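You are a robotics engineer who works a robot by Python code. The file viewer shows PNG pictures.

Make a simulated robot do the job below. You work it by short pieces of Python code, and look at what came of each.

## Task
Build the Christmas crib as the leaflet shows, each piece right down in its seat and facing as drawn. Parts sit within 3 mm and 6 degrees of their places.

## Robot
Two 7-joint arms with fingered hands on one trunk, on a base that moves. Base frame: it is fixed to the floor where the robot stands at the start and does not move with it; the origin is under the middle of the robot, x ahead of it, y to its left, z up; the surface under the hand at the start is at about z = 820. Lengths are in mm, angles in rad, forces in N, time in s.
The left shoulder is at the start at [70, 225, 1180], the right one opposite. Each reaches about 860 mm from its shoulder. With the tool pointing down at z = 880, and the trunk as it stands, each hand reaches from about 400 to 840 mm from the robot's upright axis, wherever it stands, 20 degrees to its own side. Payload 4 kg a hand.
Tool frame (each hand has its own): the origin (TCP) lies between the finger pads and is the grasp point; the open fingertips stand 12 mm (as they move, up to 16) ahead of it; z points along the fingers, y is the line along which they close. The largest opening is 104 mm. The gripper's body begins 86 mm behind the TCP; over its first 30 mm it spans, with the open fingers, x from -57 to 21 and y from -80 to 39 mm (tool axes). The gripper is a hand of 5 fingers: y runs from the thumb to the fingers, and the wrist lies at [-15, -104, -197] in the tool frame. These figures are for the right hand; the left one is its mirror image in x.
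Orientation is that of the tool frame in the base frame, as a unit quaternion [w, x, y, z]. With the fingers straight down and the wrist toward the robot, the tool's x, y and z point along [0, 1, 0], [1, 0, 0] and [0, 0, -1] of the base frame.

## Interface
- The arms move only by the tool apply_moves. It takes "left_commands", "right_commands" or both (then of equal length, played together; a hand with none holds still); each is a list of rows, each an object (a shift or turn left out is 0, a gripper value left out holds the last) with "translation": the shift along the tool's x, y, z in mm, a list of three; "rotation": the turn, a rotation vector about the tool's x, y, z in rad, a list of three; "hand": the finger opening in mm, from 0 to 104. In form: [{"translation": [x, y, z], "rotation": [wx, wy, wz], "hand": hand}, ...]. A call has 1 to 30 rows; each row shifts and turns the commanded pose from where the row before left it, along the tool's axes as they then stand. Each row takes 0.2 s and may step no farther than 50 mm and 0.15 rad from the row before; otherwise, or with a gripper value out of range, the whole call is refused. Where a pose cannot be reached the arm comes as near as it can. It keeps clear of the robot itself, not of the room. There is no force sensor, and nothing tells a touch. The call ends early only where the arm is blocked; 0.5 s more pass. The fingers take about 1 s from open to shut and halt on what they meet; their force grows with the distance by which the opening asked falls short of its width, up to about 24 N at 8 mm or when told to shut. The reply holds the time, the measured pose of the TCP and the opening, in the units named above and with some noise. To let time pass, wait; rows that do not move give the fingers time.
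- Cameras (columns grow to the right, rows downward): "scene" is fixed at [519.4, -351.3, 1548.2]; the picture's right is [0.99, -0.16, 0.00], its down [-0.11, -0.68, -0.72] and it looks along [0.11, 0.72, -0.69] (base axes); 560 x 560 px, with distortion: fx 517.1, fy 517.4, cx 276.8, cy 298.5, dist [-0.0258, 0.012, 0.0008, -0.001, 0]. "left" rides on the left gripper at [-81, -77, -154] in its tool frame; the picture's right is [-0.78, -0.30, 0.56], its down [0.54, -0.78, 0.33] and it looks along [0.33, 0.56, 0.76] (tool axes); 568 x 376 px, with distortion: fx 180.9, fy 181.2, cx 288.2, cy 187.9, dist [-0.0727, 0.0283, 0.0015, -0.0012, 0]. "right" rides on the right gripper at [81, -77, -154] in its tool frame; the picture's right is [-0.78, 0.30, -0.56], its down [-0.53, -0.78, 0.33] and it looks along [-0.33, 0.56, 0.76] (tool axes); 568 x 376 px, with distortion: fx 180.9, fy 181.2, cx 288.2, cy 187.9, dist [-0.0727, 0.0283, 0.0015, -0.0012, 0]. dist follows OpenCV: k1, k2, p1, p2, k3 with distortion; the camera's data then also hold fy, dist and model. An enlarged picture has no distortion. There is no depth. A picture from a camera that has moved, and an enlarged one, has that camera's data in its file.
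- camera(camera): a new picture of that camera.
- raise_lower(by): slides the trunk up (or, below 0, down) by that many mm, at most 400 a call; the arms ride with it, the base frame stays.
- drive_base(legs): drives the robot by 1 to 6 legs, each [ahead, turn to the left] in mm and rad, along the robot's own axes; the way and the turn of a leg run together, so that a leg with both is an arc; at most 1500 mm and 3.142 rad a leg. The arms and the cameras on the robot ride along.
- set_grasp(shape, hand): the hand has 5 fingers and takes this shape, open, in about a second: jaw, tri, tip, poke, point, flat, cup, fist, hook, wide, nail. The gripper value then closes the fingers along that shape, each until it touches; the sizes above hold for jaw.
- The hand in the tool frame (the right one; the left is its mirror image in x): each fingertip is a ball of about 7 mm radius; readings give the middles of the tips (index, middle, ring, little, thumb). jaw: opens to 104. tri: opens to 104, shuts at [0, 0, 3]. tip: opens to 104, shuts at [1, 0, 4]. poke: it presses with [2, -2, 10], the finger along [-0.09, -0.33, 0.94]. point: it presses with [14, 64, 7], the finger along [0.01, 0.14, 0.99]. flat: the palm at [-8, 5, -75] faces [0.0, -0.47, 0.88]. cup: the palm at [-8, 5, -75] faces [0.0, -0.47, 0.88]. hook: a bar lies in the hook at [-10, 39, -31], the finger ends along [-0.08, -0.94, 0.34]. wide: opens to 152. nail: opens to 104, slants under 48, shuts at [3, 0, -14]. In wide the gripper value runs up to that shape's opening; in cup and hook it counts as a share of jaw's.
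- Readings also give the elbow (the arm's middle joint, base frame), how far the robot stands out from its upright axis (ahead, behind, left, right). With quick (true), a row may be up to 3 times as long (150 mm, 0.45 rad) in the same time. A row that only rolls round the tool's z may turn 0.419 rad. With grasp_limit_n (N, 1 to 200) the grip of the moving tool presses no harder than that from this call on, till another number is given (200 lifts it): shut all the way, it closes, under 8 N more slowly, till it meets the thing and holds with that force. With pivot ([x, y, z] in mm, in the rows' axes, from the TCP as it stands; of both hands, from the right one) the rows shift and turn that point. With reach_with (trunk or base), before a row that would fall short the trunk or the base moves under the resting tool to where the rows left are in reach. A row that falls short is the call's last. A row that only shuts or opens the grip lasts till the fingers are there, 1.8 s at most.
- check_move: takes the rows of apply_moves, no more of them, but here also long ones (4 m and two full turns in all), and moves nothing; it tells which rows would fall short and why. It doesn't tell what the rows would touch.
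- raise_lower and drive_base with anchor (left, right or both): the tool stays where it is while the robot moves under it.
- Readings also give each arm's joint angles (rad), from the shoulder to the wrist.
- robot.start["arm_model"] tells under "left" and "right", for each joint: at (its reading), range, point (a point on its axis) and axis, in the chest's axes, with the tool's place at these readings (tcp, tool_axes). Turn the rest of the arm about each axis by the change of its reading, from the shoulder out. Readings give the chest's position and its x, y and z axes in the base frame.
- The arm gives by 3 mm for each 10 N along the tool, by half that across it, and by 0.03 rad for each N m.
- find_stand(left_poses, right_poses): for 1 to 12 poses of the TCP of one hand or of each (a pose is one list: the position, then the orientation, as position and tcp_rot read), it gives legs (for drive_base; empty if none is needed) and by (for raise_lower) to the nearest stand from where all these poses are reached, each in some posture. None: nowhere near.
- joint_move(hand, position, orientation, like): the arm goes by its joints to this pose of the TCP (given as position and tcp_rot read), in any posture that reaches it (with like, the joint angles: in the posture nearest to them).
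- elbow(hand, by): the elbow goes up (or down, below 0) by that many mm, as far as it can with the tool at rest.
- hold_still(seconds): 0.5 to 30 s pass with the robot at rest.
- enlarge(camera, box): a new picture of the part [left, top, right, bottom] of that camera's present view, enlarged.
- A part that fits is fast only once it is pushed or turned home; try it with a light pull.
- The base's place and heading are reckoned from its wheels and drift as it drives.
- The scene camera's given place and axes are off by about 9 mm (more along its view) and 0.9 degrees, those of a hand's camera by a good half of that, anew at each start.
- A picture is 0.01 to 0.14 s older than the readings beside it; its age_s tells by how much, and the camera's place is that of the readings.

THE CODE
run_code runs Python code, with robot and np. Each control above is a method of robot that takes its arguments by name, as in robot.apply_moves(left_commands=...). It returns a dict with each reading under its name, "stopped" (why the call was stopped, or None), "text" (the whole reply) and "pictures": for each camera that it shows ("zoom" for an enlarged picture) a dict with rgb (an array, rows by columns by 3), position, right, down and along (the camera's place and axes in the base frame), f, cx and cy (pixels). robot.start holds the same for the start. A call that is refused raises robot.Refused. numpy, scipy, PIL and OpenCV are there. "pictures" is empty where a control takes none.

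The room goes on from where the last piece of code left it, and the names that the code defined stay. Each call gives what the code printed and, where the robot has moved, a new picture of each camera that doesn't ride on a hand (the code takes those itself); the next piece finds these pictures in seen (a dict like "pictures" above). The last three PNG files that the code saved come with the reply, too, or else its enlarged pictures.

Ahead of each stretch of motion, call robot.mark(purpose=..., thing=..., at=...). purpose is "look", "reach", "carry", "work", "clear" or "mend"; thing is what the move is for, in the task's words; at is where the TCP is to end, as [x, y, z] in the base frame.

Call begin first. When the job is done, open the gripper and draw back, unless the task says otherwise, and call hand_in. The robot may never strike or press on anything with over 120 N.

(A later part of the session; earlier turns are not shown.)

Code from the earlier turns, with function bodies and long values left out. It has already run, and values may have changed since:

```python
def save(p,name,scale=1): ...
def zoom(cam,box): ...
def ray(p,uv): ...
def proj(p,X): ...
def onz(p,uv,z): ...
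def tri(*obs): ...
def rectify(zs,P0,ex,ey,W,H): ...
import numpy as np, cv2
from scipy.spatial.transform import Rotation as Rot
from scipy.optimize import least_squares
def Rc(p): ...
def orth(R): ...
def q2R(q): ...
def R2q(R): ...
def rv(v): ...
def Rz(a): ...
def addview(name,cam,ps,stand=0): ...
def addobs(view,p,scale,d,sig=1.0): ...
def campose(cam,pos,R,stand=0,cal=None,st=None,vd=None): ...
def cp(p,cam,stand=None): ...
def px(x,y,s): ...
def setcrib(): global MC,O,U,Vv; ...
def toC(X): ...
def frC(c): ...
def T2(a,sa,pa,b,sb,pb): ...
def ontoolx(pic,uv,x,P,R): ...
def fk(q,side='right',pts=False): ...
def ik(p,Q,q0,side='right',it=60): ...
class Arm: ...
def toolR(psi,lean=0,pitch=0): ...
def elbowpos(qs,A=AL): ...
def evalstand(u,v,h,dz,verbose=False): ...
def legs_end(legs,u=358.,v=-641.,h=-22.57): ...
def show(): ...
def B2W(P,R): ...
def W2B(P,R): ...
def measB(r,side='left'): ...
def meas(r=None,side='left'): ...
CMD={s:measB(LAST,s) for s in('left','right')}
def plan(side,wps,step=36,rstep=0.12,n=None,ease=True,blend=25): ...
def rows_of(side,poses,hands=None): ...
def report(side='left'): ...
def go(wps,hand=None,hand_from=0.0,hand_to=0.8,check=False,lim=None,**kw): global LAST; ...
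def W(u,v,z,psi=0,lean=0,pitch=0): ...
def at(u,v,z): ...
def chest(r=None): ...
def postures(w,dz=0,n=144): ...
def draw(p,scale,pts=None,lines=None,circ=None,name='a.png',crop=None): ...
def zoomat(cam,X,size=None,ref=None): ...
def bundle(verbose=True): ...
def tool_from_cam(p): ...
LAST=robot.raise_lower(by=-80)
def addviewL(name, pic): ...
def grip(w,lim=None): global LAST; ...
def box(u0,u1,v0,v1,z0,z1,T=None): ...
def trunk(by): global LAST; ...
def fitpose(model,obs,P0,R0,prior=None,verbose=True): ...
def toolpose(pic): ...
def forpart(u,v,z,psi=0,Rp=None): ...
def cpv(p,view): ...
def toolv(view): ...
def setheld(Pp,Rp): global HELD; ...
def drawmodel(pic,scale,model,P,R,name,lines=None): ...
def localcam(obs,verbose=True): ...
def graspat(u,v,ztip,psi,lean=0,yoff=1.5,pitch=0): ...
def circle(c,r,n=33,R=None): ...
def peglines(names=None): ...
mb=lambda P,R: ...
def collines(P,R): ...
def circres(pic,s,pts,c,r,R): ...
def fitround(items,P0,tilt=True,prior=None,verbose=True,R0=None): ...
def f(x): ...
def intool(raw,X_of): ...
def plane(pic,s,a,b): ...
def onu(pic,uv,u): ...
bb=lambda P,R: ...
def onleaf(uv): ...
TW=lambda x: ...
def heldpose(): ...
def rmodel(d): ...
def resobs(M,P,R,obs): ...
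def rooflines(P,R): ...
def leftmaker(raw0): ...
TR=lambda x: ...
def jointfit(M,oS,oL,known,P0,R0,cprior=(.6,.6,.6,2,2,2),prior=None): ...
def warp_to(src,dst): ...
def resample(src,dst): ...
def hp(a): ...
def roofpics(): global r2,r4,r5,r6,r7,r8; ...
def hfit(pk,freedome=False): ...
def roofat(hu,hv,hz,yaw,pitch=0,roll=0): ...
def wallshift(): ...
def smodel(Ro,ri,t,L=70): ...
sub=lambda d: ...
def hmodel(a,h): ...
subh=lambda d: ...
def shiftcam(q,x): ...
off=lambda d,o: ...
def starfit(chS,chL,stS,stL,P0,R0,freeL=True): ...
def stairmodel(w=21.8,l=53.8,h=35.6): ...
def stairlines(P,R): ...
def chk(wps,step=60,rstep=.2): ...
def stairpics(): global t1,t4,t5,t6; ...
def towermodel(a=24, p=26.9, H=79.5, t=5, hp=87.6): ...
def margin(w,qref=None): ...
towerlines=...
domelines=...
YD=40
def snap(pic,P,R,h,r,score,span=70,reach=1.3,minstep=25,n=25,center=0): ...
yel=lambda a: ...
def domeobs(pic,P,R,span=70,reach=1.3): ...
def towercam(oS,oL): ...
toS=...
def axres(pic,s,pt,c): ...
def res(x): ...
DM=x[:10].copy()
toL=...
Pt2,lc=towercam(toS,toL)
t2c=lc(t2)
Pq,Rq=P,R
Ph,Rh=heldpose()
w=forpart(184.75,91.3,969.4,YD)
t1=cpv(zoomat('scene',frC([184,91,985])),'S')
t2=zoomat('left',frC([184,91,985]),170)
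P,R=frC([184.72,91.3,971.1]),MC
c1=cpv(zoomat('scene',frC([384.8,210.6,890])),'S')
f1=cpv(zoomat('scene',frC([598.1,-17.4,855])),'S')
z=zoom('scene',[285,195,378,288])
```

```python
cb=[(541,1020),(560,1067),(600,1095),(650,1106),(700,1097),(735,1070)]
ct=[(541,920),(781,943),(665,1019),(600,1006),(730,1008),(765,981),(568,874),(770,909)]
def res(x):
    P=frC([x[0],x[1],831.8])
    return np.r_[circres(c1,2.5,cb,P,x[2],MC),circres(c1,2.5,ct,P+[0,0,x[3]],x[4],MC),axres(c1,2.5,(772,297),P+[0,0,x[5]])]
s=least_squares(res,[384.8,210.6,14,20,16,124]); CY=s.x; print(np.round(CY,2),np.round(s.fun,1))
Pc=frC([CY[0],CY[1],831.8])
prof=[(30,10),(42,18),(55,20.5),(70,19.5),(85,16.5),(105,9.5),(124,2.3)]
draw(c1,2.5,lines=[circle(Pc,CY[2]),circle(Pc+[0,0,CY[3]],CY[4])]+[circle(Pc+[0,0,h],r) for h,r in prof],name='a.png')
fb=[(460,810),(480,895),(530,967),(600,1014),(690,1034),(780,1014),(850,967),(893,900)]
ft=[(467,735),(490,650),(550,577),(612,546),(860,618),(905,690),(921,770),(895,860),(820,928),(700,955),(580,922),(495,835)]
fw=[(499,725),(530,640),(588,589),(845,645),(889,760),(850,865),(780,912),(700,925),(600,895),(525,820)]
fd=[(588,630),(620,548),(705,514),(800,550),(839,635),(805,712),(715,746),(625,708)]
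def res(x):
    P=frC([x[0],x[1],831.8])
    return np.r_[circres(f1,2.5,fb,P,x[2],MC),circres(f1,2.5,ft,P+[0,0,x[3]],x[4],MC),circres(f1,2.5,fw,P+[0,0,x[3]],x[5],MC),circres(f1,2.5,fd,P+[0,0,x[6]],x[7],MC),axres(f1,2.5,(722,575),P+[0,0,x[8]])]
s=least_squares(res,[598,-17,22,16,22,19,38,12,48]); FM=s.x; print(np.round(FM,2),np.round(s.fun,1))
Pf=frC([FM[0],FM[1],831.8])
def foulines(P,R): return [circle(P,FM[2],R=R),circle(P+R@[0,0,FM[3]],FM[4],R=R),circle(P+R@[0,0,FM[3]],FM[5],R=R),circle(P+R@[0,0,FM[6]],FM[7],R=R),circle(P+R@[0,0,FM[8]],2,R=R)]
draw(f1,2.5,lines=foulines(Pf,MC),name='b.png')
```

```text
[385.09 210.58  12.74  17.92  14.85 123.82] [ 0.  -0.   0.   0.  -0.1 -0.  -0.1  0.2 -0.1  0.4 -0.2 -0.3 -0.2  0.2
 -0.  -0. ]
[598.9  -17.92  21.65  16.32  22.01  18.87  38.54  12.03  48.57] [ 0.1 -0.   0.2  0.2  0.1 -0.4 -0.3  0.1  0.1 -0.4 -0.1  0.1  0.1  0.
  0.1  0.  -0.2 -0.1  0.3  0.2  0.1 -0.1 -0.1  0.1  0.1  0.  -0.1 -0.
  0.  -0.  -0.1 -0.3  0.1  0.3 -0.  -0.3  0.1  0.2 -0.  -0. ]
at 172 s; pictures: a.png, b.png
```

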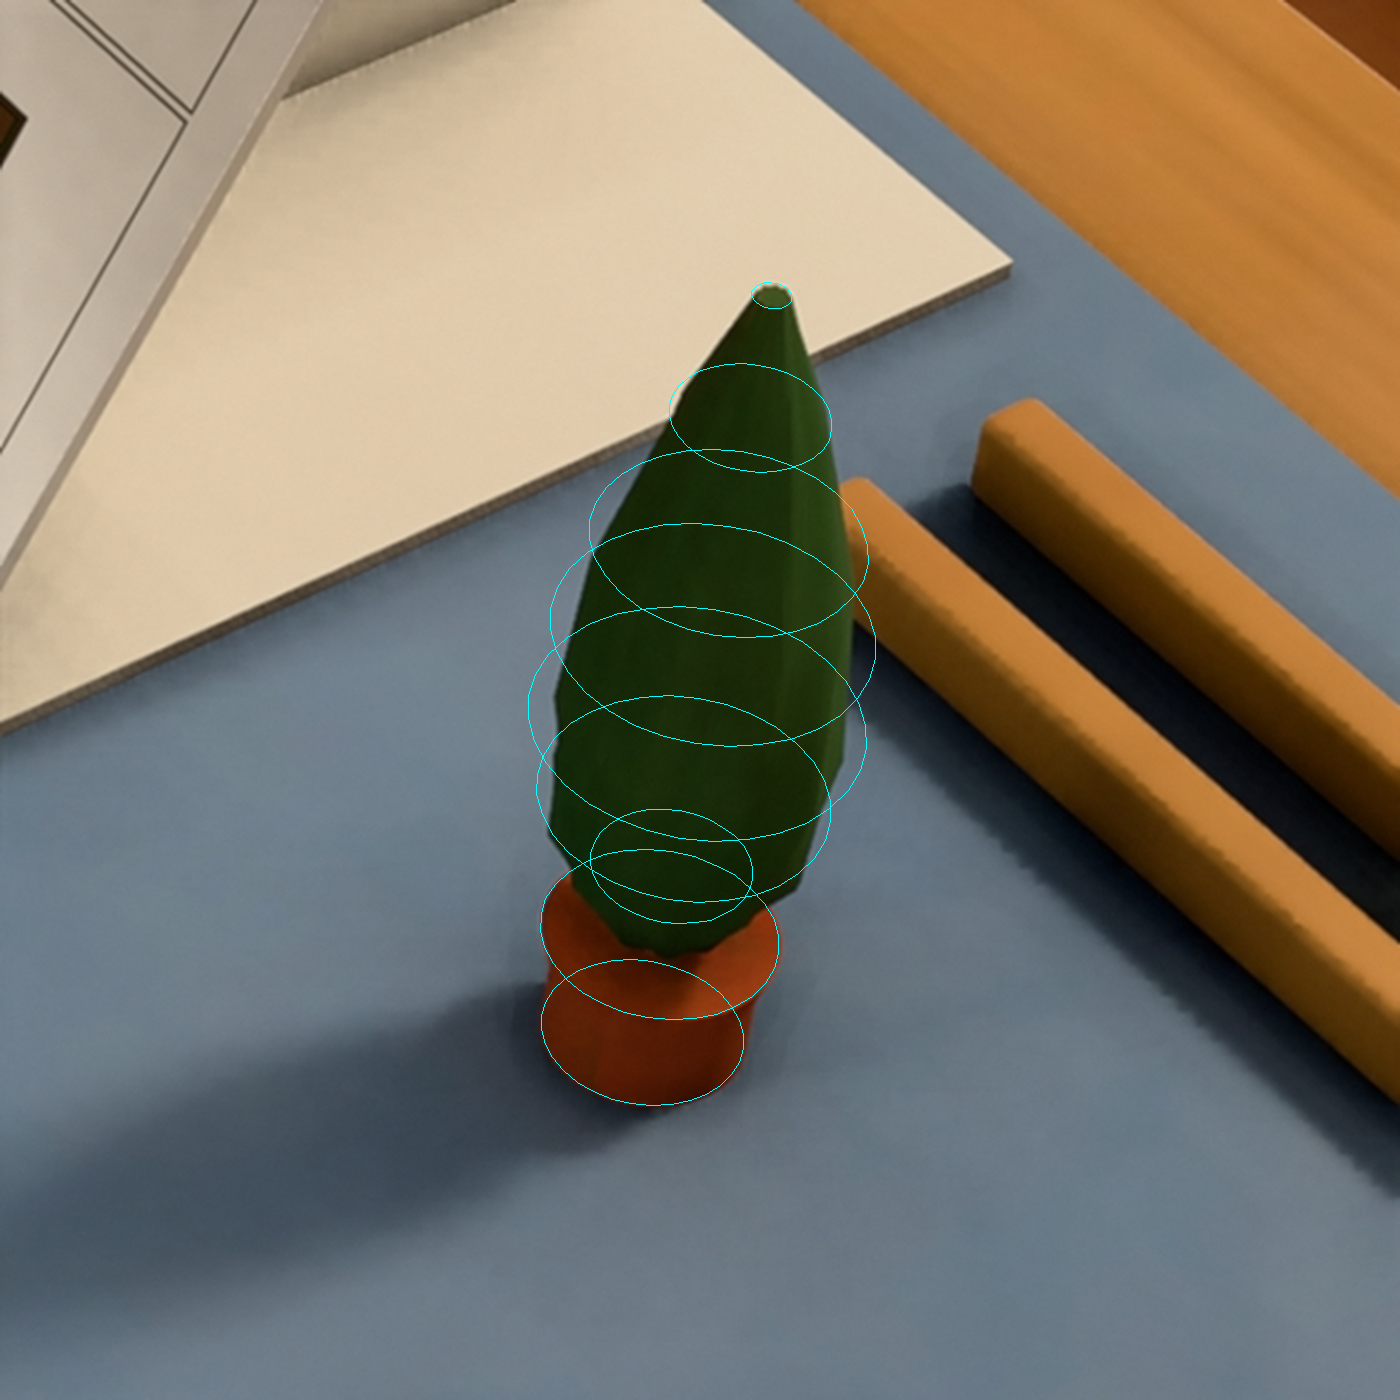

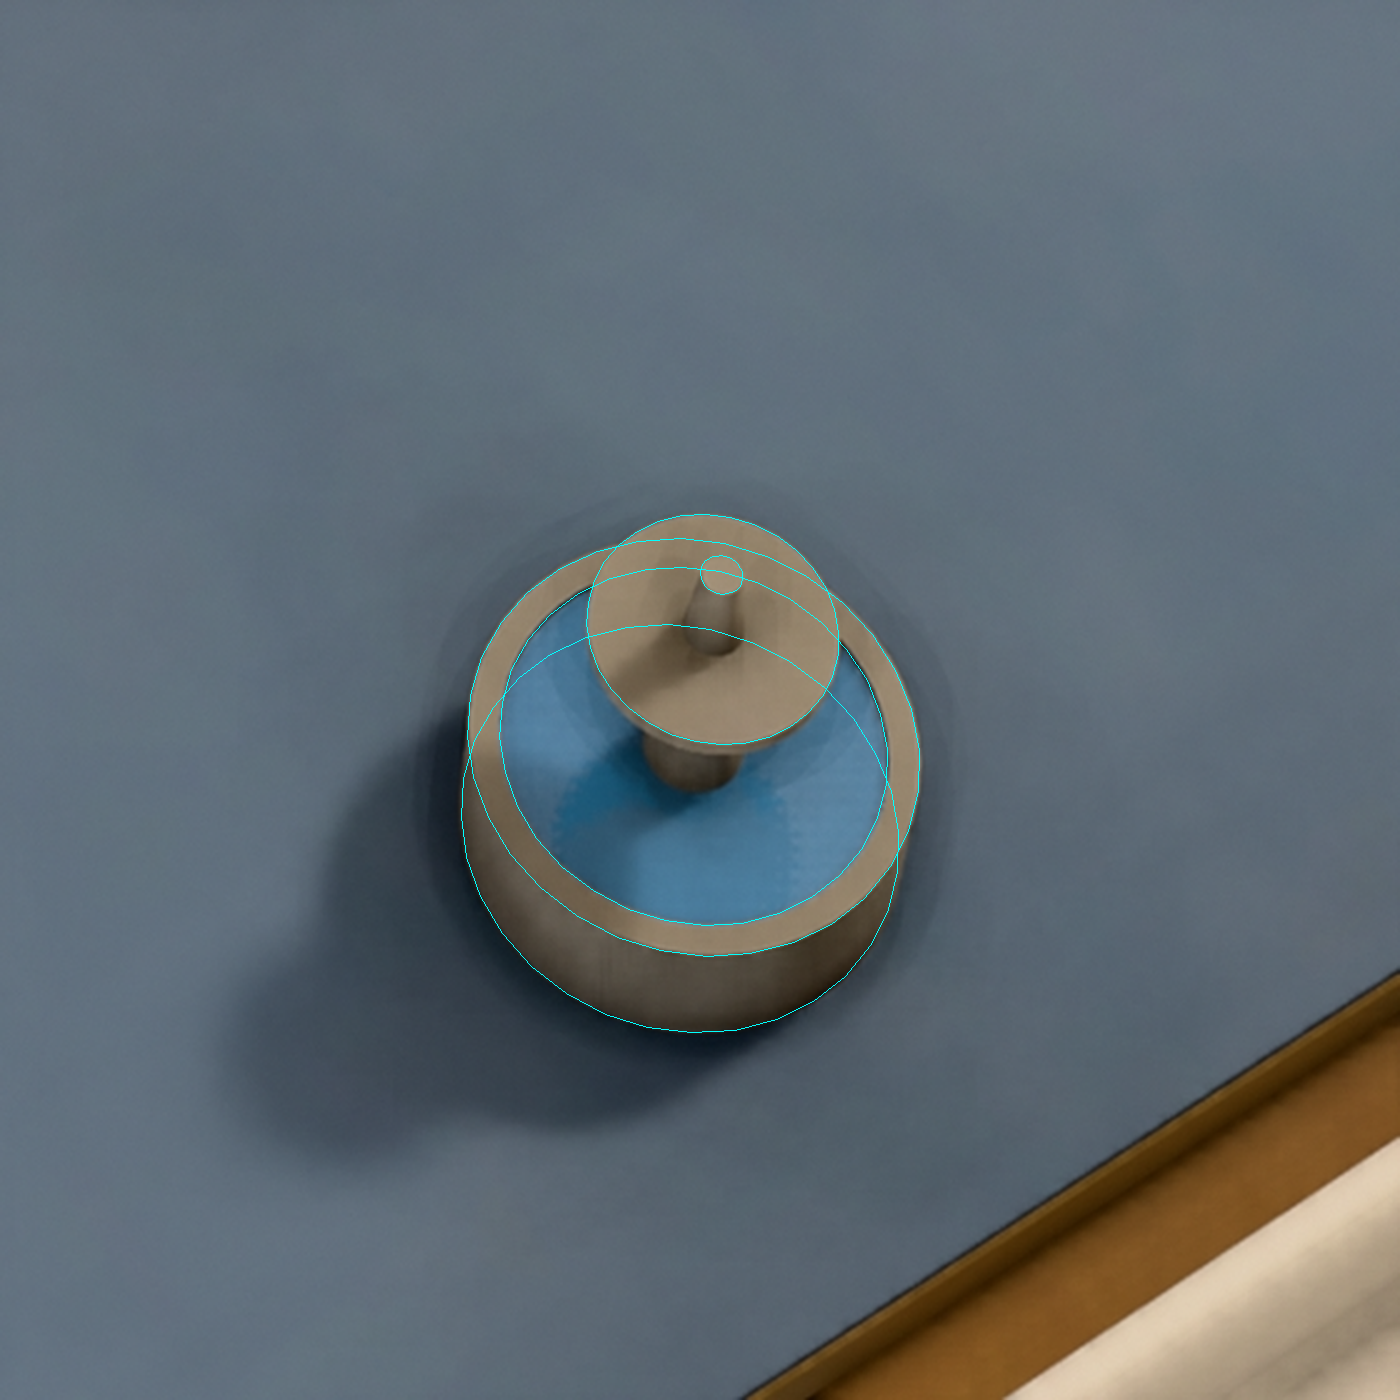

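```python
q0=np.array(LAST['left_joint_angles']) if 'left_joint_angles' in LAST else None
print([k for k in LAST.keys()])
```

```text
['stopped', 'text', 'clock', 'left_position', 'left_tcp_rot', 'left_width', 'left_shape', 'left_fingertips', 'left_joint angles', 'left_elbow', 'right_position', 'right_tcp_rot', 'right_width', 'right_shape', 'right_fingertips', 'right_joint angles', 'right_elbow', "left joints allow a turn about the tool's z of", 'trunk travel left (down, up)', 'robot x, y, heading', 'stands out', 'chest position', 'chest axes', 'pictures']
at 172 s; pictures: none, as the robot has not moved
```

```python
q0=np.array(LAST['left_joint angles'])
for psi in (-45,-55,-70):
    print('pick',psi,margin(graspat(598.9,-17.9,843.8,psi,16)))
qk=np.array(margin(graspat(598.9,-17.9,843.8,-55,16))[1])
for psi in (-70,-80,-90,-100):
    for lean in (12,18):
        print('place',psi,lean,margin(graspat(100,-60,868.5,psi,lean)),)
for u,v,psi in ((480,-30,-65),(380,-45,-72),(280,-58,-80),(200,-62,-86)):
    print('mid',u,margin(graspat(u,v,890,psi,16)))
# simple hand model: spheres (x,y,z,r)
def handmodel(w):
    t=w/2+7; S=[]
    def seg(a,b,r0,r1,n=6): 
        for f in np.linspace(0,1,n): S.append(np.r_[np.array(a)*(1-f)+np.array(b)*f,r0*(1-f)+r1*f])
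    for x,xk in ((-8.5,-12),(8.5,8)):
        seg((x,t,3.7),(x,t+20,-35),7,9); seg((x,t+20,-35),(xk,28,-90),9,11)
    seg((28,25,-92),(25,22,-42),10,9); seg((25,22,-42),(25,-7,-57),9,7)
    seg((47,18,-98),(45,18,-55),11,9); seg((45,18,-55),(42,-8,-68),9,7)
    seg((0,-t,3),(0,-t-14,-30),7,9); seg((0,-t-14,-30),(0,-45,-70),9,14); seg((0,-45,-70),(3,-60,-115),16,22)
    for x in (-5,15,40): seg((x,20,-100),(15+(x-15)*.6,-85,-175),17,26,10)
    seg((15,-104,-197),(15,-135,-225),42,42,2); S.append(np.array([-81,-77,-154,30]))
    return np.array(S)
OB={'roof':((-100,-25,979),(100,125,1012)),'beam':((-85,-12,958),(85,12,981)),'colR':((51,-14,856),(79,14,960)),'stairs':((133,-28.5,856),(177,25,891)),'hill':((125,27,856),(229,130,892)),'tower':((158,64,890),(212,118,1026)),'star':((-60,35,1000),(25,65,1112)),'manger':((-35,-10,856),(35,60,900))}
def clearance(w,op,extra={}):
    S=handmodel(op); X=np.array([toC(w[0]+w[1]@s[:3]) for s in S]); out={}
    for k,(a,b) in {**OB,**extra}.items():
        d=np.linalg.norm(np.maximum(0,np.maximum(np.array(a)-X,X-np.array(b))),axis=1)-S[:,3]
        if d.min()<35: out[k]=(round(d.min()),np.round(S[d.argmin(),:3]).tolist())
    return out
for psi in (-70,-80,-90,-100):
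    for lean in (12,16,20):
        print(psi,lean,[ {k:v[0] for k,v in clearance(graspat(100,-60,868.5+dz,psi,lean),op).items()} for dz,op in ((0,58),(17,44),(25,58))])
```

```text
pick -45 far
pick -55 (np.float64(0.64), [0.97, 0.68, -1.56, 1.87, 0.3, -1.21, 1.0], [244.0, -42.0, 1113.0])
pick -70 (np.float64(0.63), [0.62, 0.69, -1.11, 1.89, 0.33, -1.09, 0.44], [206.0, -89.0, 1054.0])
place -70 12 (np.float64(0.56), [0.64, 2.0, -1.88, 1.95, 0.73, 0.38, 0.07], [-22.0, -223.0, 1359.0])
place -70 18 (np.float64(0.51), [0.81, 2.04, -2.02, 2.0, 0.91, 0.33, -0.23], [-32.0, -247.0, 1351.0])
place -80 12 (np.float64(0.6), [0.36, 1.96, -1.69, 1.89, 0.68, 0.52, 0.04], [-5.0, -190.0, 1367.0])
place -80 18 (np.float64(0.57), [0.56, 1.99, -1.86, 1.94, 0.78, 0.47, -0.17], [-18.0, -214.0, 1361.0])
place -90 12 (np.float64(0.62), [0.32, 1.95, -1.63, 1.83, 0.45, 0.6, 0.13], [-3.0, -184.0, 1363.0])
place -90 18 (np.float64(0.61), [0.36, 1.96, -1.71, 1.88, 0.65, 0.59, -0.15], [-5.0, -190.0, 1364.0])
place -100 12 far
place -100 18 (np.float64(0.61), [0.59, 1.95, -1.82, 1.81, 0.23, 0.63, 0.1], [-18.0, -208.0, 1351.0])
mid 480 (np.float64(0.27), [0.3, 0.99, -0.79, 2.25, 0.36, -1.14, 0.45], [94.0, -124.0, 1086.0])
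mid 380 (np.float64(0.16), [0.62, 1.5, -1.37, 2.36, 0.24, -0.67, 0.71], [21.0, -125.0, 1234.0])
mid 280 (np.float64(0.2), [1.6, 1.96, -2.34, 2.31, 0.89, -0.36, -0.28], [-44.0, -249.0, 1250.0])
mid 200 (np.float64(0.35), [0.73, 1.98, -1.76, 2.17, 0.25, 0.16, 0.34], [-25.0, -223.0, 1349.0])
-70 12 [{'roof': 0, 'beam': 18, 'colR': 16, 'stairs': 3}, {'roof': -1, 'beam': 14, 'colR': 16, 'stairs': 7}, {'roof': -1, 'beam': 14, 'colR': 17, 'stairs': 5}]
-70 16 [{'roof': 6, 'beam': 23, 'colR': 21, 'stairs': 4}, {'roof': 4, 'beam': 18, 'colR': 21, 'stairs': 8}, {'roof': 3, 'beam': 18, 'colR': 22, 'stairs': 5}]
-70 20 [{'roof': 13, 'beam': 27, 'colR': 26, 'stairs': 4}, {'roof': 9, 'beam': 23, 'colR': 26, 'stairs': 8}, {'roof': 7, 'beam': 23, 'colR': 27, 'stairs': 5}]
-80 12 [{'roof': 2, 'beam': 19, 'colR': 17, 'stairs': 10}, {'roof': 2, 'beam': 16, 'colR': 17, 'stairs': 12}, {'roof': 2, 'beam': 16, 'colR': 19, 'stairs': 10}]
-80 16 [{'roof': 10, 'beam': 23, 'colR': 22, 'stairs': 10}, {'roof': 9, 'beam': 21, 'colR': 22, 'stairs': 12}, {'roof': 7, 'beam': 21, 'colR': 24, 'stairs': 11}]
-80 20 [{'roof': 17, 'beam': 28, 'colR': 27, 'stairs': 10}, {'roof': 13, 'beam': 26, 'colR': 27, 'stairs': 12}, {'roof': 10, 'beam': 26, 'colR': 29, 'stairs': 11}]
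-90 12 [{'roof': 4, 'beam': 19, 'colR': 18, 'stairs': 16}, {'roof': 4, 'beam': 16, 'colR': 18, 'stairs': 16}, {'roof': 4, 'beam': 16, 'colR': 20, 'stairs': 17}]
-90 16 [{'roof': 12, 'beam': 23, 'colR': 22, 'stairs': 16}, {'roof': 12, 'beam': 22, 'colR': 23, 'stairs': 16}, {'roof': 8, 'beam': 22, 'colR': 25, 'stairs': 17}]
-90 20 [{'roof': 20, 'beam': 28, 'colR': 27, 'stairs': 17}, {'roof': 16, 'beam': 27, 'colR': 28, 'stairs': 17}, {'roof': 12, 'beam': 27, 'colR': 30, 'stairs': 17}]
-100 12 [{'roof': 3, 'beam': 20, 'colR': 20, 'stairs': 23}, {'roof': 4, 'beam': 18, 'colR': 20, 'stairs': 22}, {'roof': 3, 'beam': 18, 'colR': 23, 'stairs': 23}]
-100 16 [{'roof': 13, 'beam': 24, 'colR': 24, 'stairs': 23}, {'roof': 12, 'beam': 22, 'colR': 24, 'stairs': 22}, {'roof': 7, 'beam': 22, 'colR': 27, 'stairs': 23}]
-100 20 [{'roof': 21, 'beam': 28, 'colR': 28, 'stairs': 23}, {'roof': 15, 'beam': 27, 'colR': 28, 'stairs': 22}, {'roof': 12, 'beam': 27, 'colR': 31, 'stairs': 24}]
at 172 s; pictures: none, as the robot has not moved
```

```python
Pc_,Rc0=B2W(*CMD['left'])
up=(Pc_+[0,0,60],Rc0)
LF=18; PSF=-58
hov=graspat(598.9,-17.9,831.8+13.3+52,PSF,LF)
wps=[up,W(300,70,1050,-38,4),graspat(560,-12,935,PSF,LF),hov]
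chk(wps)
q0=np.array(LAST['left_joint angles'])
for w in wps: print(margin(w))
poses=plan('left',wps,step=40)
print(len(poses))
for p in poses:
    w=B2W(*p); print(np.round(toC(w[0])),{k:v[0] for k,v in clearance(w,60,{'cyp':((367,192,830),(403,228,957))}).items()})
```

```text
9 every row is in reach
left fingertips at the last pose, as now bent (base frame): [[682.0, -5.0, 893.0], [691.0, 10.0, 898.0], [664.0, 21.0, 969.0], [668.0, 30.0, 978.0], [643.0, 32.0, 896.0]]
(np.float64(0.48), [2.14, 2.07, -1.98, 2.03, 1.31, -1.11, 0.08], [-36.0, -259.0, 1183.0])
(np.float64(0.31), [2.29, 1.84, -2.24, 2.2, 1.16, -1.12, 0.38], [-17.0, -190.0, 1209.0])
(np.float64(0.38), [0.57, 0.69, -0.86, 2.13, 0.32, -1.48, 0.48], [198.0, -96.0, 1050.0])
(np.float64(0.53), [0.84, 0.68, -1.28, 1.99, 0.32, -1.35, 0.75], [231.0, -56.0, 1092.0])
15
[ 183.   92. 1002.] {'tower': -5}
[ 185.   92. 1034.] {'tower': -2}
[ 211.   87. 1048.] {'tower': 14}
[ 249.   80. 1049.] {'tower': 22}
[ 288.   72. 1049.] {}
[ 324.   63. 1040.] {}
[ 359.   52. 1025.] {}
[ 393.   41. 1010.] {}
[428.  30. 995.] {}
[463.  19. 981.] {}
[498.   8. 966.] {}
[532.  -3. 951.] {}
[565. -12. 933.] {}
[590. -17. 911.] {}
[601. -18. 901.] {}
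at 172 s; pictures: scene
```

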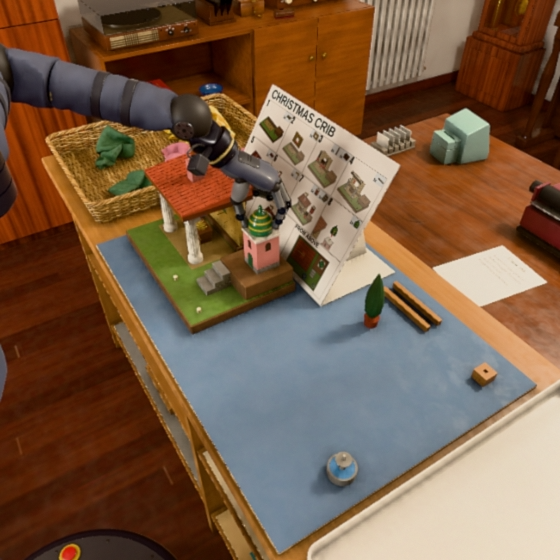

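```python
robot.mark(purpose='clear',thing='dome',at=[float(x) for x in np.round(up[0])])
grip(58)
go([up],step=30,ease=False)
robot.mark(purpose='reach',thing='fountain',at=[float(x) for x in np.round(graspat(598.9,-17.9,831.8+13.3,PSF,LF)[0])])
go(wps[1:],step=40,hand=66,hand_from=.3,hand_to=.7)
f2=cpv(zoomat('scene',frC([598.1,-17.4,865])),'S')
f3=zoomat('left',frC([598.9,-17.9,860]),170)
draw(f2,2.5,lines=foulines(Pf,MC),name='a.png')
draw(f3,2.5,lines=foulines(Pf,MC),name='b.png')
save(robot.camera(camera='left')['pictures']['left'],'c.png',2.5)
print(LAST['left_fingertips'],[np.round(toC(B2W(np.array(a,float),np.eye(3))[0]),1) for a in LAST['left_fingertips']])
```

```text
left TCP [184.8  90.4 985.1] err [ 1.8 -1.5 -2.9] rot err(mrad) [ 1. -0. -4.] w 57.7 q [ 1.6   1.97 -1.86  2.    1.31 -0.67  0.19] elbow [ -46. -254. 1257.] chest z 1265.8 stop None
[[-8.9, 35.8, 4.1], [9.4, 36.9, 4.0], [25.1, -8.2, -56.3], [36.8, -6.4, -63.5], [0.0, -36.6, 2.8]]
left TCP [ 183.7   89.9 1047.7] err [ 0.7 -2.1 -0.3] rot err(mrad) [ 1. -0. -4.] w 57.5 q [ 1.6   2.01 -1.67  2.04  1.42 -0.85  0.14] elbow [ -48. -262. 1258.] chest z 1265.8 stop None
left TCP [600.9 -21.  899.1] err [ 0.1 -2.9 -1.5] rot err(mrad) [-1. -3. -3.] w 65.3 q [ 1.29  0.69 -1.82  2.    0.44 -1.22  1.11] elbow [ 256.  -14. 1186.] chest z 1264.3 stop None
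[[-8.4, 39.9, 4.1], [7.6, 39.9, 5.1], [25.3, -7.4, -55.0], [35.6, -8.6, -60.7], [0.1, -41.3, 2.3]] [array([ 314.5, -630.6,    4.1]), array([ 320.7, -615.8,    5.1]), array([ 371.2, -618.2,  -55. ]), array([ 376.3, -609.2,  -60.7]), array([ 392.5, -654.7,    2.3])]
at 177 s; pictures: scene, a.png, b.png, c.png
```

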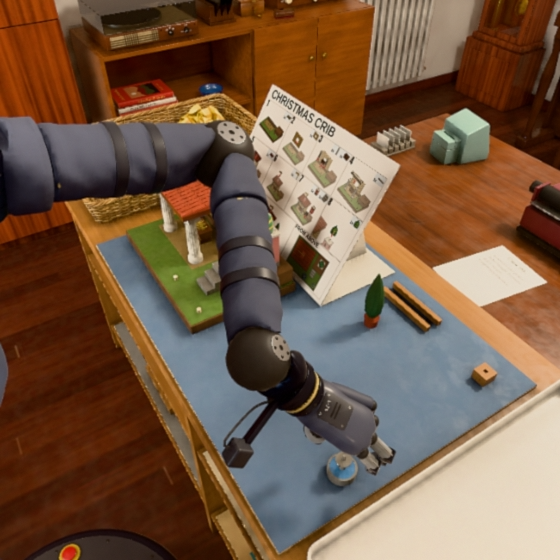

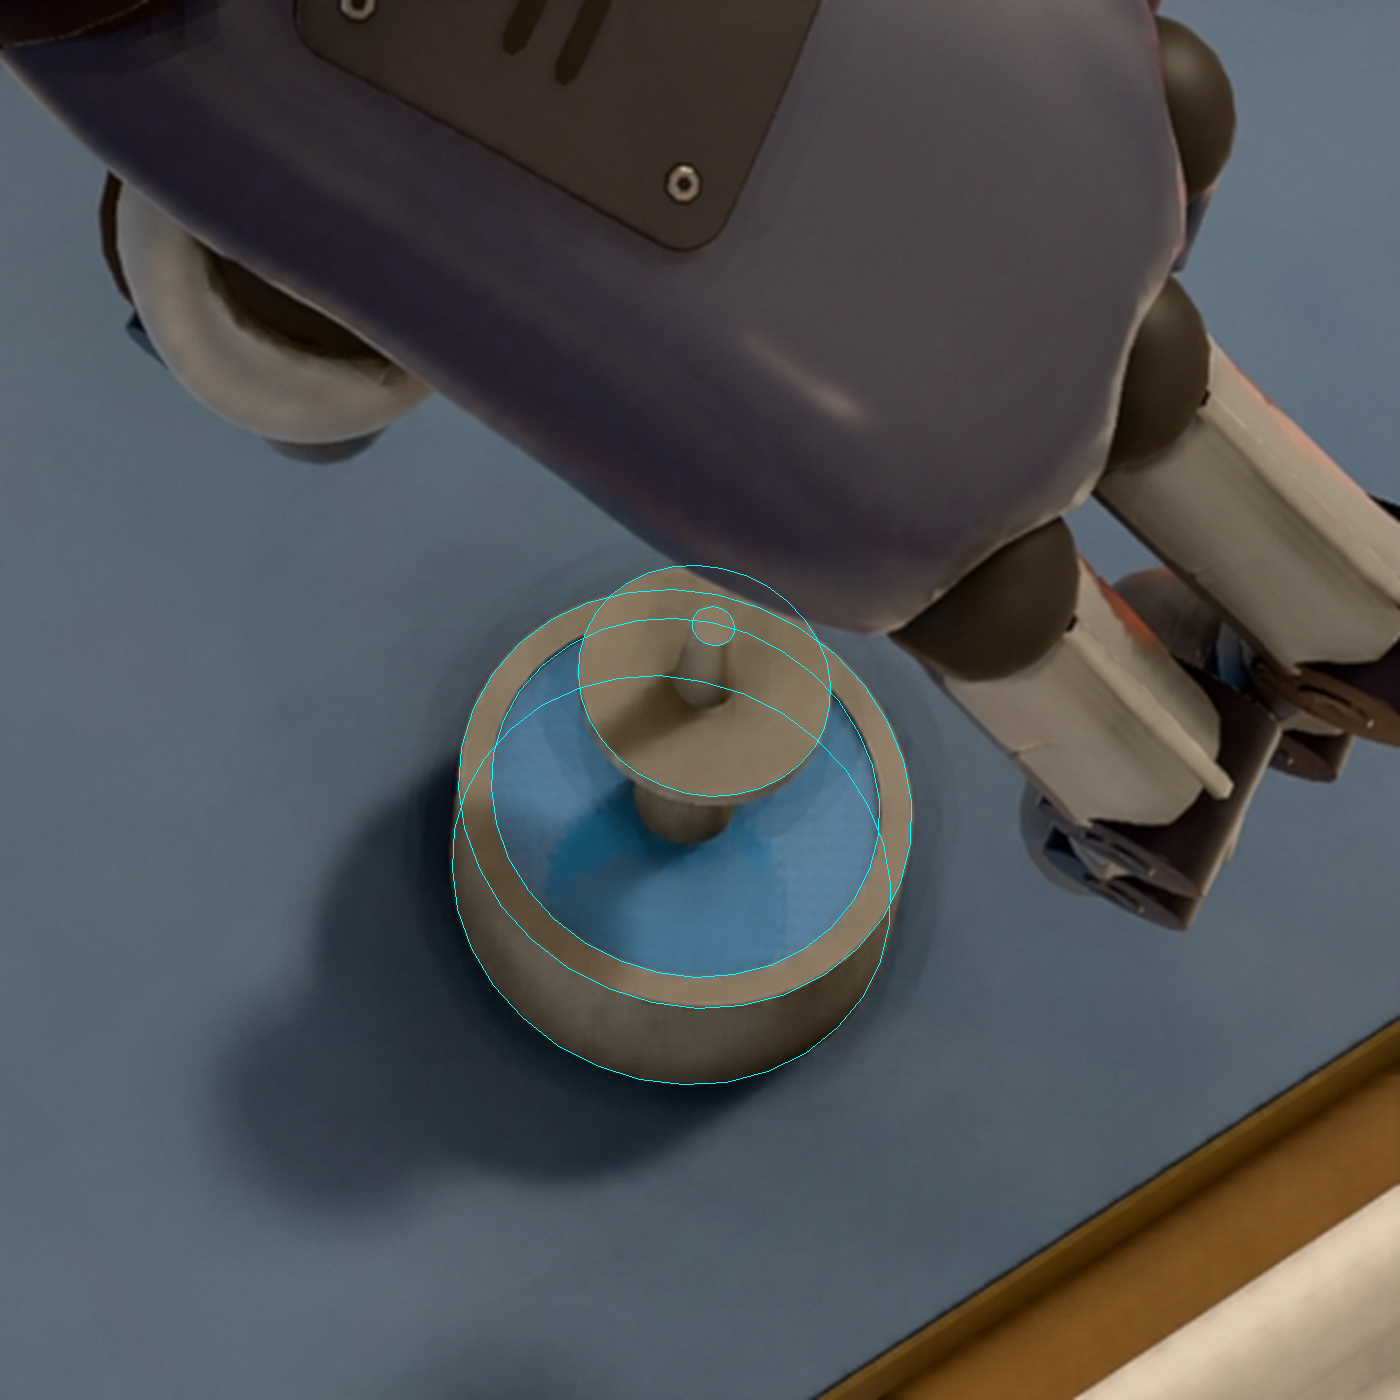

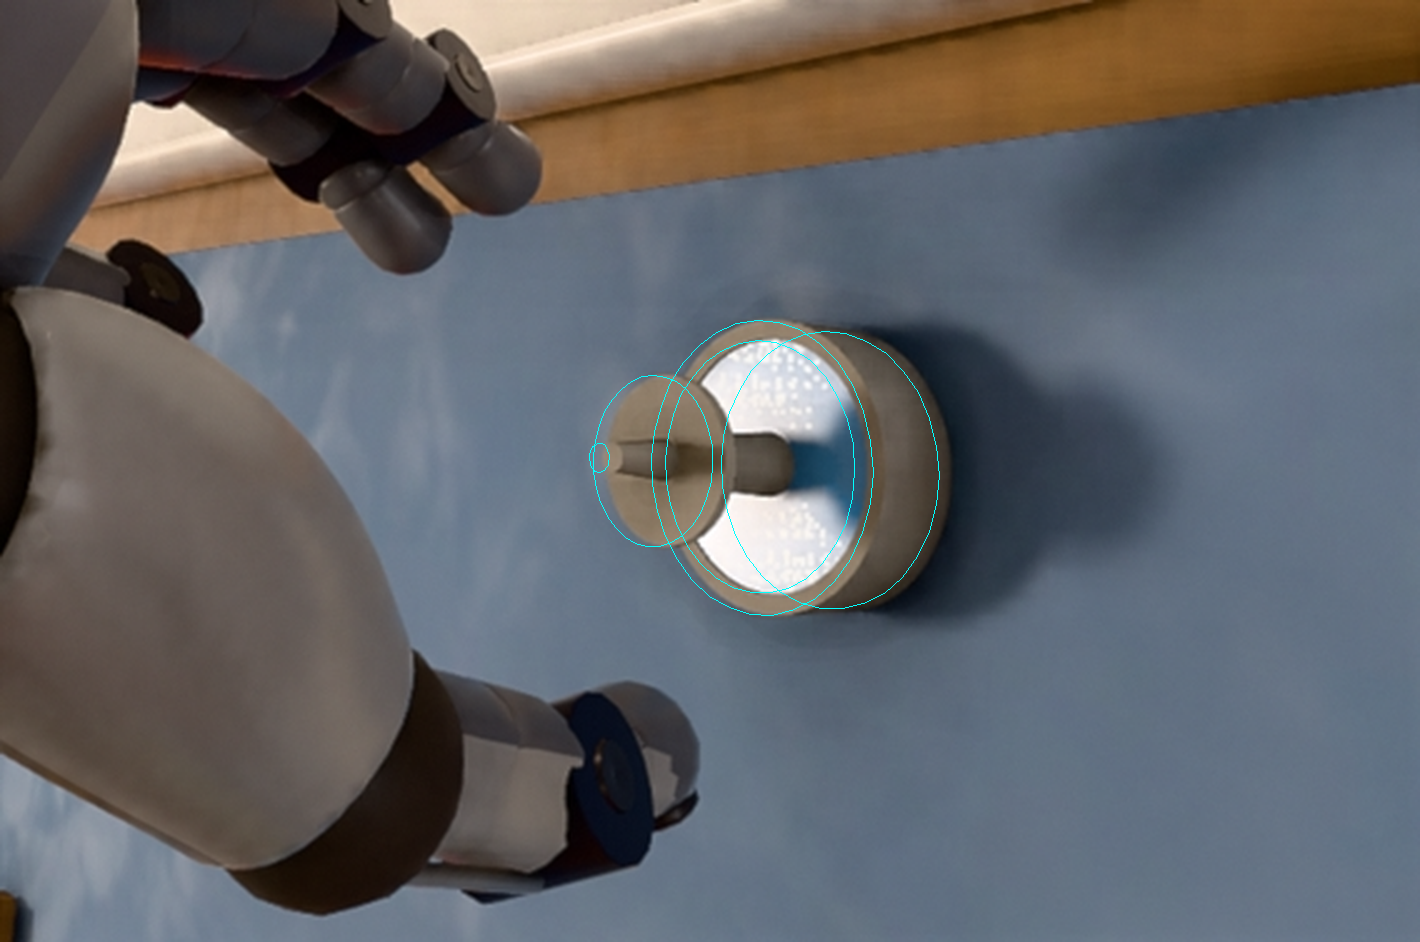

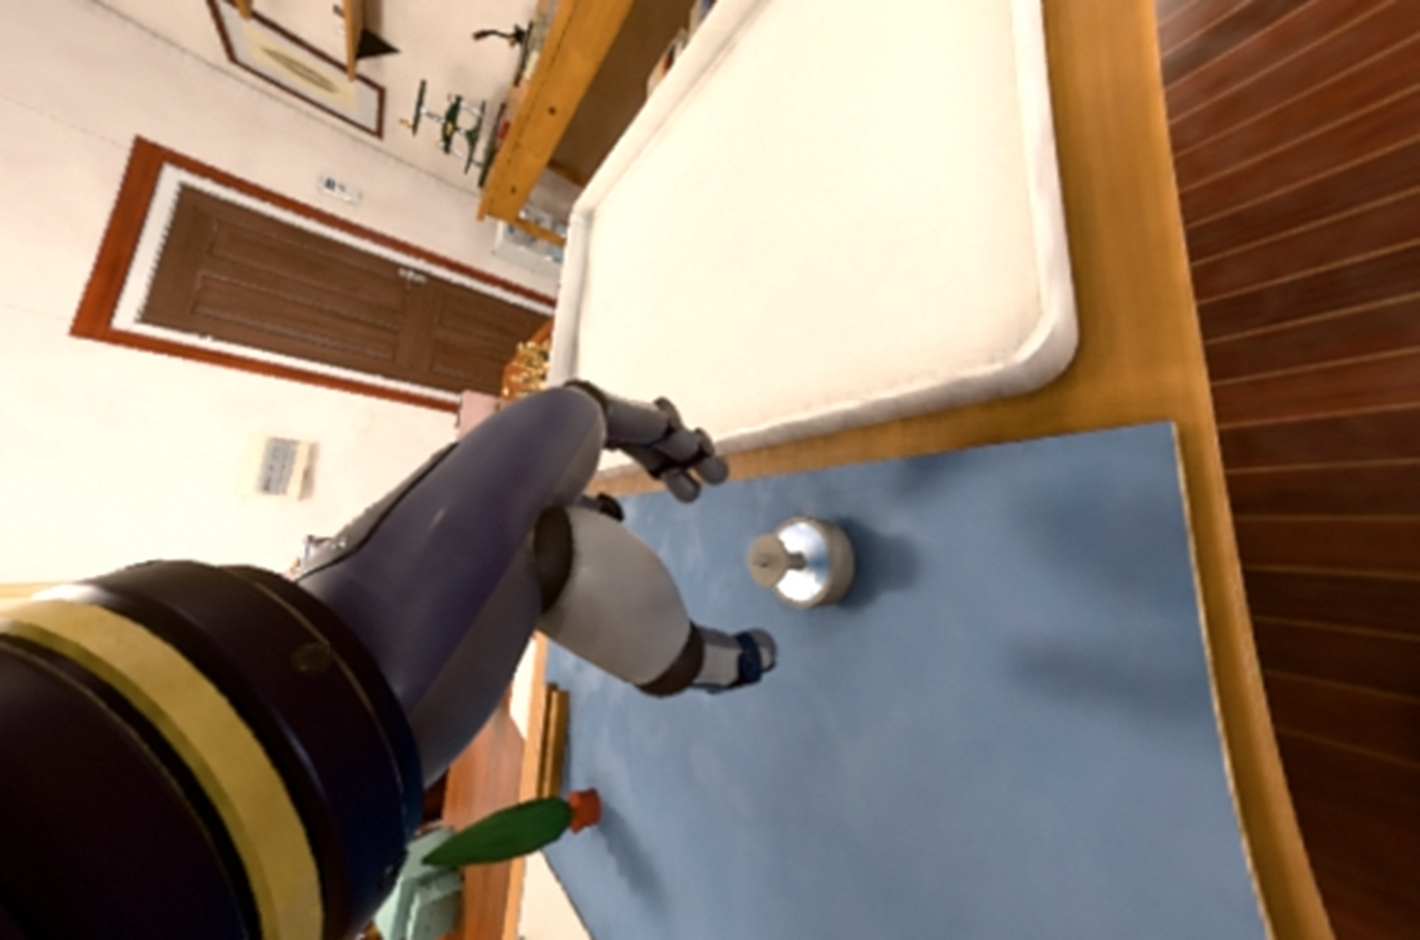

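```python
sh=np.array([713-722,626-575])
fS=lambda L:[tuple(np.array(a)+sh) for a in L]
Lb=[(880,335),(925,375),(946,425),(951,470),(944,520),(920,572),(880,605)]
Lt=[(685,377),(720,338),(775,321),(830,340),(870,395),(884,468),(868,545),(830,597),(778,616),(720,595),(685,550)]
Lw=[(701,386),(735,350),(776,339),(820,356),(850,400),(863,468),(850,535),(820,577),(778,594),(735,580),(698,541)]
Ld=[(603,462),(620,400),(665,376),(708,400),(725,462),(708,525),(665,547),(620,522)]
def fitems(pic,s,b=None,t=None,w=None,d=None,tip=None):
    out=[]
    for pts,h,r in ((b,0,FM[2]),(t,FM[3],FM[4]),(w,FM[3],FM[5]),(d,FM[6],FM[7])):
        if pts: out.append((pic,s,h,r,pts))
    if tip: out.append((pic,s,FM[8],0,[tip]))
    return out
iS=fitems(f1,2.5,fb,ft,fw,fd,(722,575)); iL=fitems(f3,2.5,Lb,Lt,Lw,Ld,(612,458))
Pf2,_=fitround(iS+iL,Pf,tilt=False)
Pf3,_=fitround(iL,Pf,tilt=False)
draw(f3,2.5,lines=foulines(Pf2,MC),name='b.png')
Pm,Rm=meas(LAST,'left'); print(toC(Pm))
for t in LAST['left_fingertips']: print(np.round(toC(Pm+Rm@np.array(t)),1))
print(np.round(toC(f3['position']),1))
```

```text
fit [598.6 -17.7 829.6] tilt deg [-0. -0.  0.] res [-0.  -0.4 -0.4 -0.5 -0.6 -0.9 -0.6  0.2 -0.1 -0.2  0.4  0.8  0.8  0.5
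  0.3 -0.1 -0.8 -0.8 -0.4 -0.3 -0.   0.2  0.6  0.8  0.4 -0.3 -0.7 -0.7
 -0.7 -0.5 -0.3  0.2  0.8  1.   0.3 -0.7 -0.6 -0.4 -0.2  0.8  1.8  1.7
  1.2  0.8  0.4  0.5  0.5 -0.1  0.1  0.4  1.   0.8  0.4  0.1  0.1 -0.1
 -0.5 -0.8 -0.6  0.2  0.8  1.1  0.5 -0.  -0.1  0.1 -0.1 -0.8 -0.8  0.
  0.4  0.4  0.6  0.3  0.4 -0.3 -0.1 -0.3  0.4]
fit [599.1 -19.6 831.1] tilt deg [-0. -0.  0.] res [ 0.9  0.7  0.2 -0.1 -0.2  0.1  0.4 -0.1 -0.2 -0.3  0.  -0.1 -0.3 -0.4
 -0.   0.1 -0.  -0.3 -0.6 -0.2  0.1  0.2 -0.3 -0.7 -0.5 -0.   0.1 -0.3
 -0.3  0.2  0.3 -0.2 -0.  -0.1  0.3  0.1  0.3 -0.1 -0.1]
[600.86364485 -20.97459684 899.1       ]
[638.3  -5.7 892.7]
[630.1   7.5 896.6]
[590.7 -18.8 959.2]
[585.4 -12.6 967.8]
[565.4 -42.1 896.9]
[ 601.3 -170.  1021.8]
at 177 s; pictures: b.png
```

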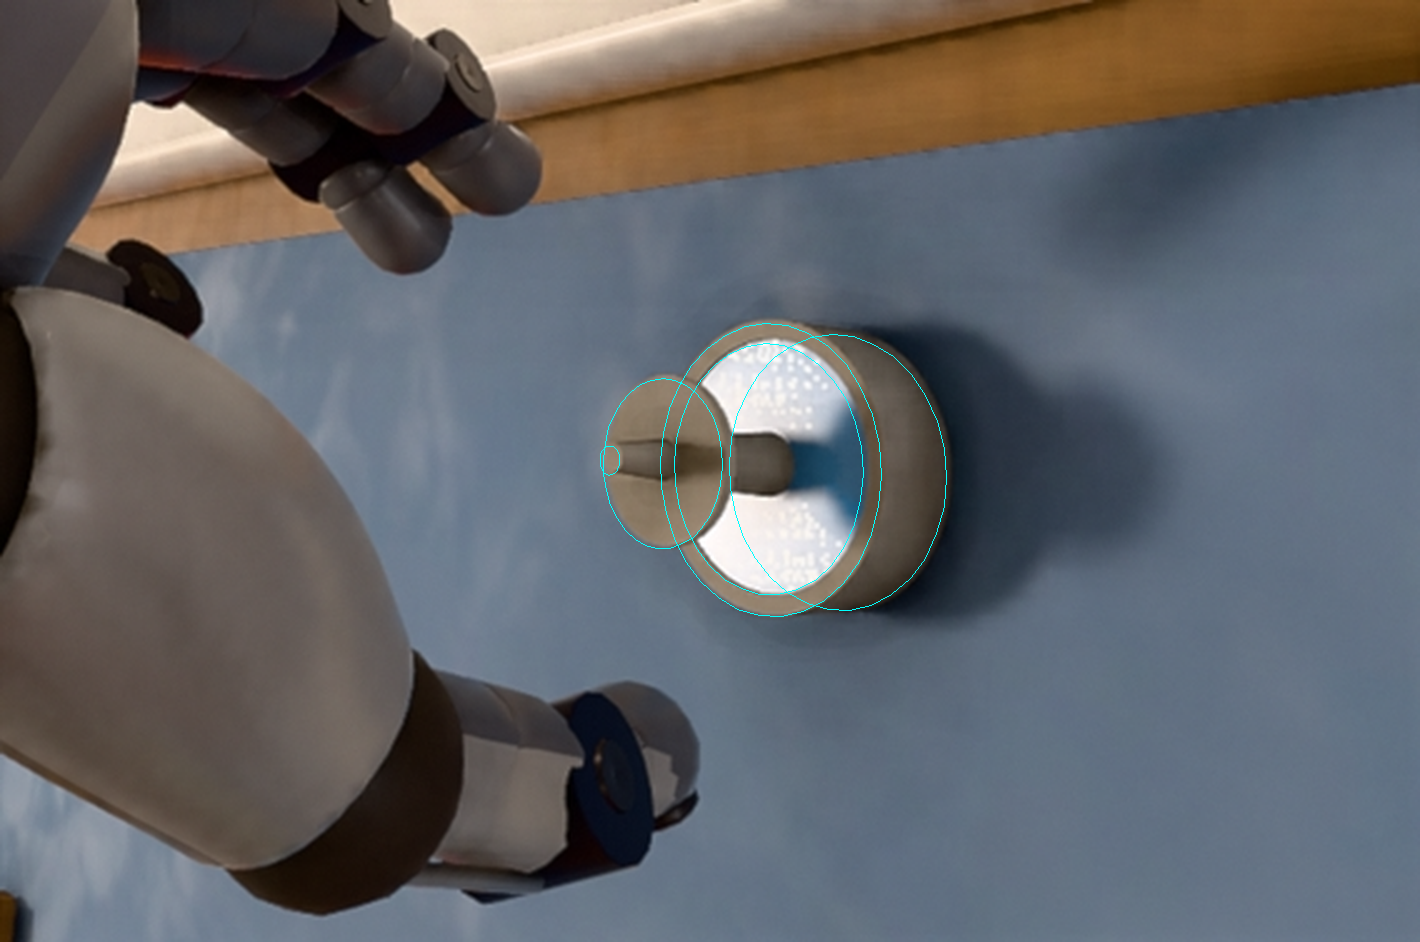

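```python
def res(x):
    out=[]
    for pic,P,(b,t,w,d,tip) in ((f1,frC([x[0],x[1],831.5]),(fb,ft,fw,fd,(722,575))),(f3,frC(x[9:12]),(Lb,Lt,Lw,Ld,(612,458)))):
        out+=[circres(pic,2.5,b,P,x[2],MC),circres(pic,2.5,t,P+[0,0,x[3]],x[4],MC),circres(pic,2.5,w,P+[0,0,x[3]],x[5],MC),circres(pic,2.5,d,P+[0,0,x[6]],x[7],MC),axres(pic,2.5,tip,P+[0,0,x[8]])]
    return np.concatenate(out+[[(x[11]-831)*.2]])
s=least_squares(res,np.r_[FM,599,-19,831]); print(np.round(s.x,2),np.round(np.abs(s.fun).max(),2),np.round(s.fun.std(),2)); FM=s.x[:9]
gF=graspat(598.4,-17.2,844.3,PSF,LF)
go([gF],step=14)
f2=cpv(zoomat('scene',frC([598.1,-17.4,865])),'S')
f3=zoomat('left',frC([598.9,-17.9,850]),170)
Pf=frC([FM[0],FM[1],831.5])
draw(f2,2.5,lines=foulines(Pf,MC),name='a.png')
Pm,Rm=meas(LAST,'left')
draw(f3,2.5,lines=foulines(Pf,MC),circ=[(Pm+Rm@np.array(t),7) for t in LAST['left_fingertips']],name='b.png')
for t in LAST['left_fingertips']: print(np.round(toC(Pm+Rm@np.array(t)),1))
```

```text
[598.66 -17.68  21.92  16.03  21.96  18.77  38.38  12.09  48.21 599.09
 -19.52 831.27] 0.66 0.23
left TCP [600.7 -19.1 845.4] err [ 0.4 -1.8 -2.4] rot err(mrad) [-2. -0. -5.] w 65.3 q [ 1.21  0.65 -1.86  1.89  0.34 -1.15  1.16] elbow [ 262.  -18. 1158.] chest z 1261.3 stop None
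[638.1  -3.9 838.9]
[630.    9.3 842.9]
[590.6 -16.9 905.5]
[585.4 -10.7 914.1]
[565.1 -40.2 843.3]
at 179 s; pictures: scene, a.png, b.png
```

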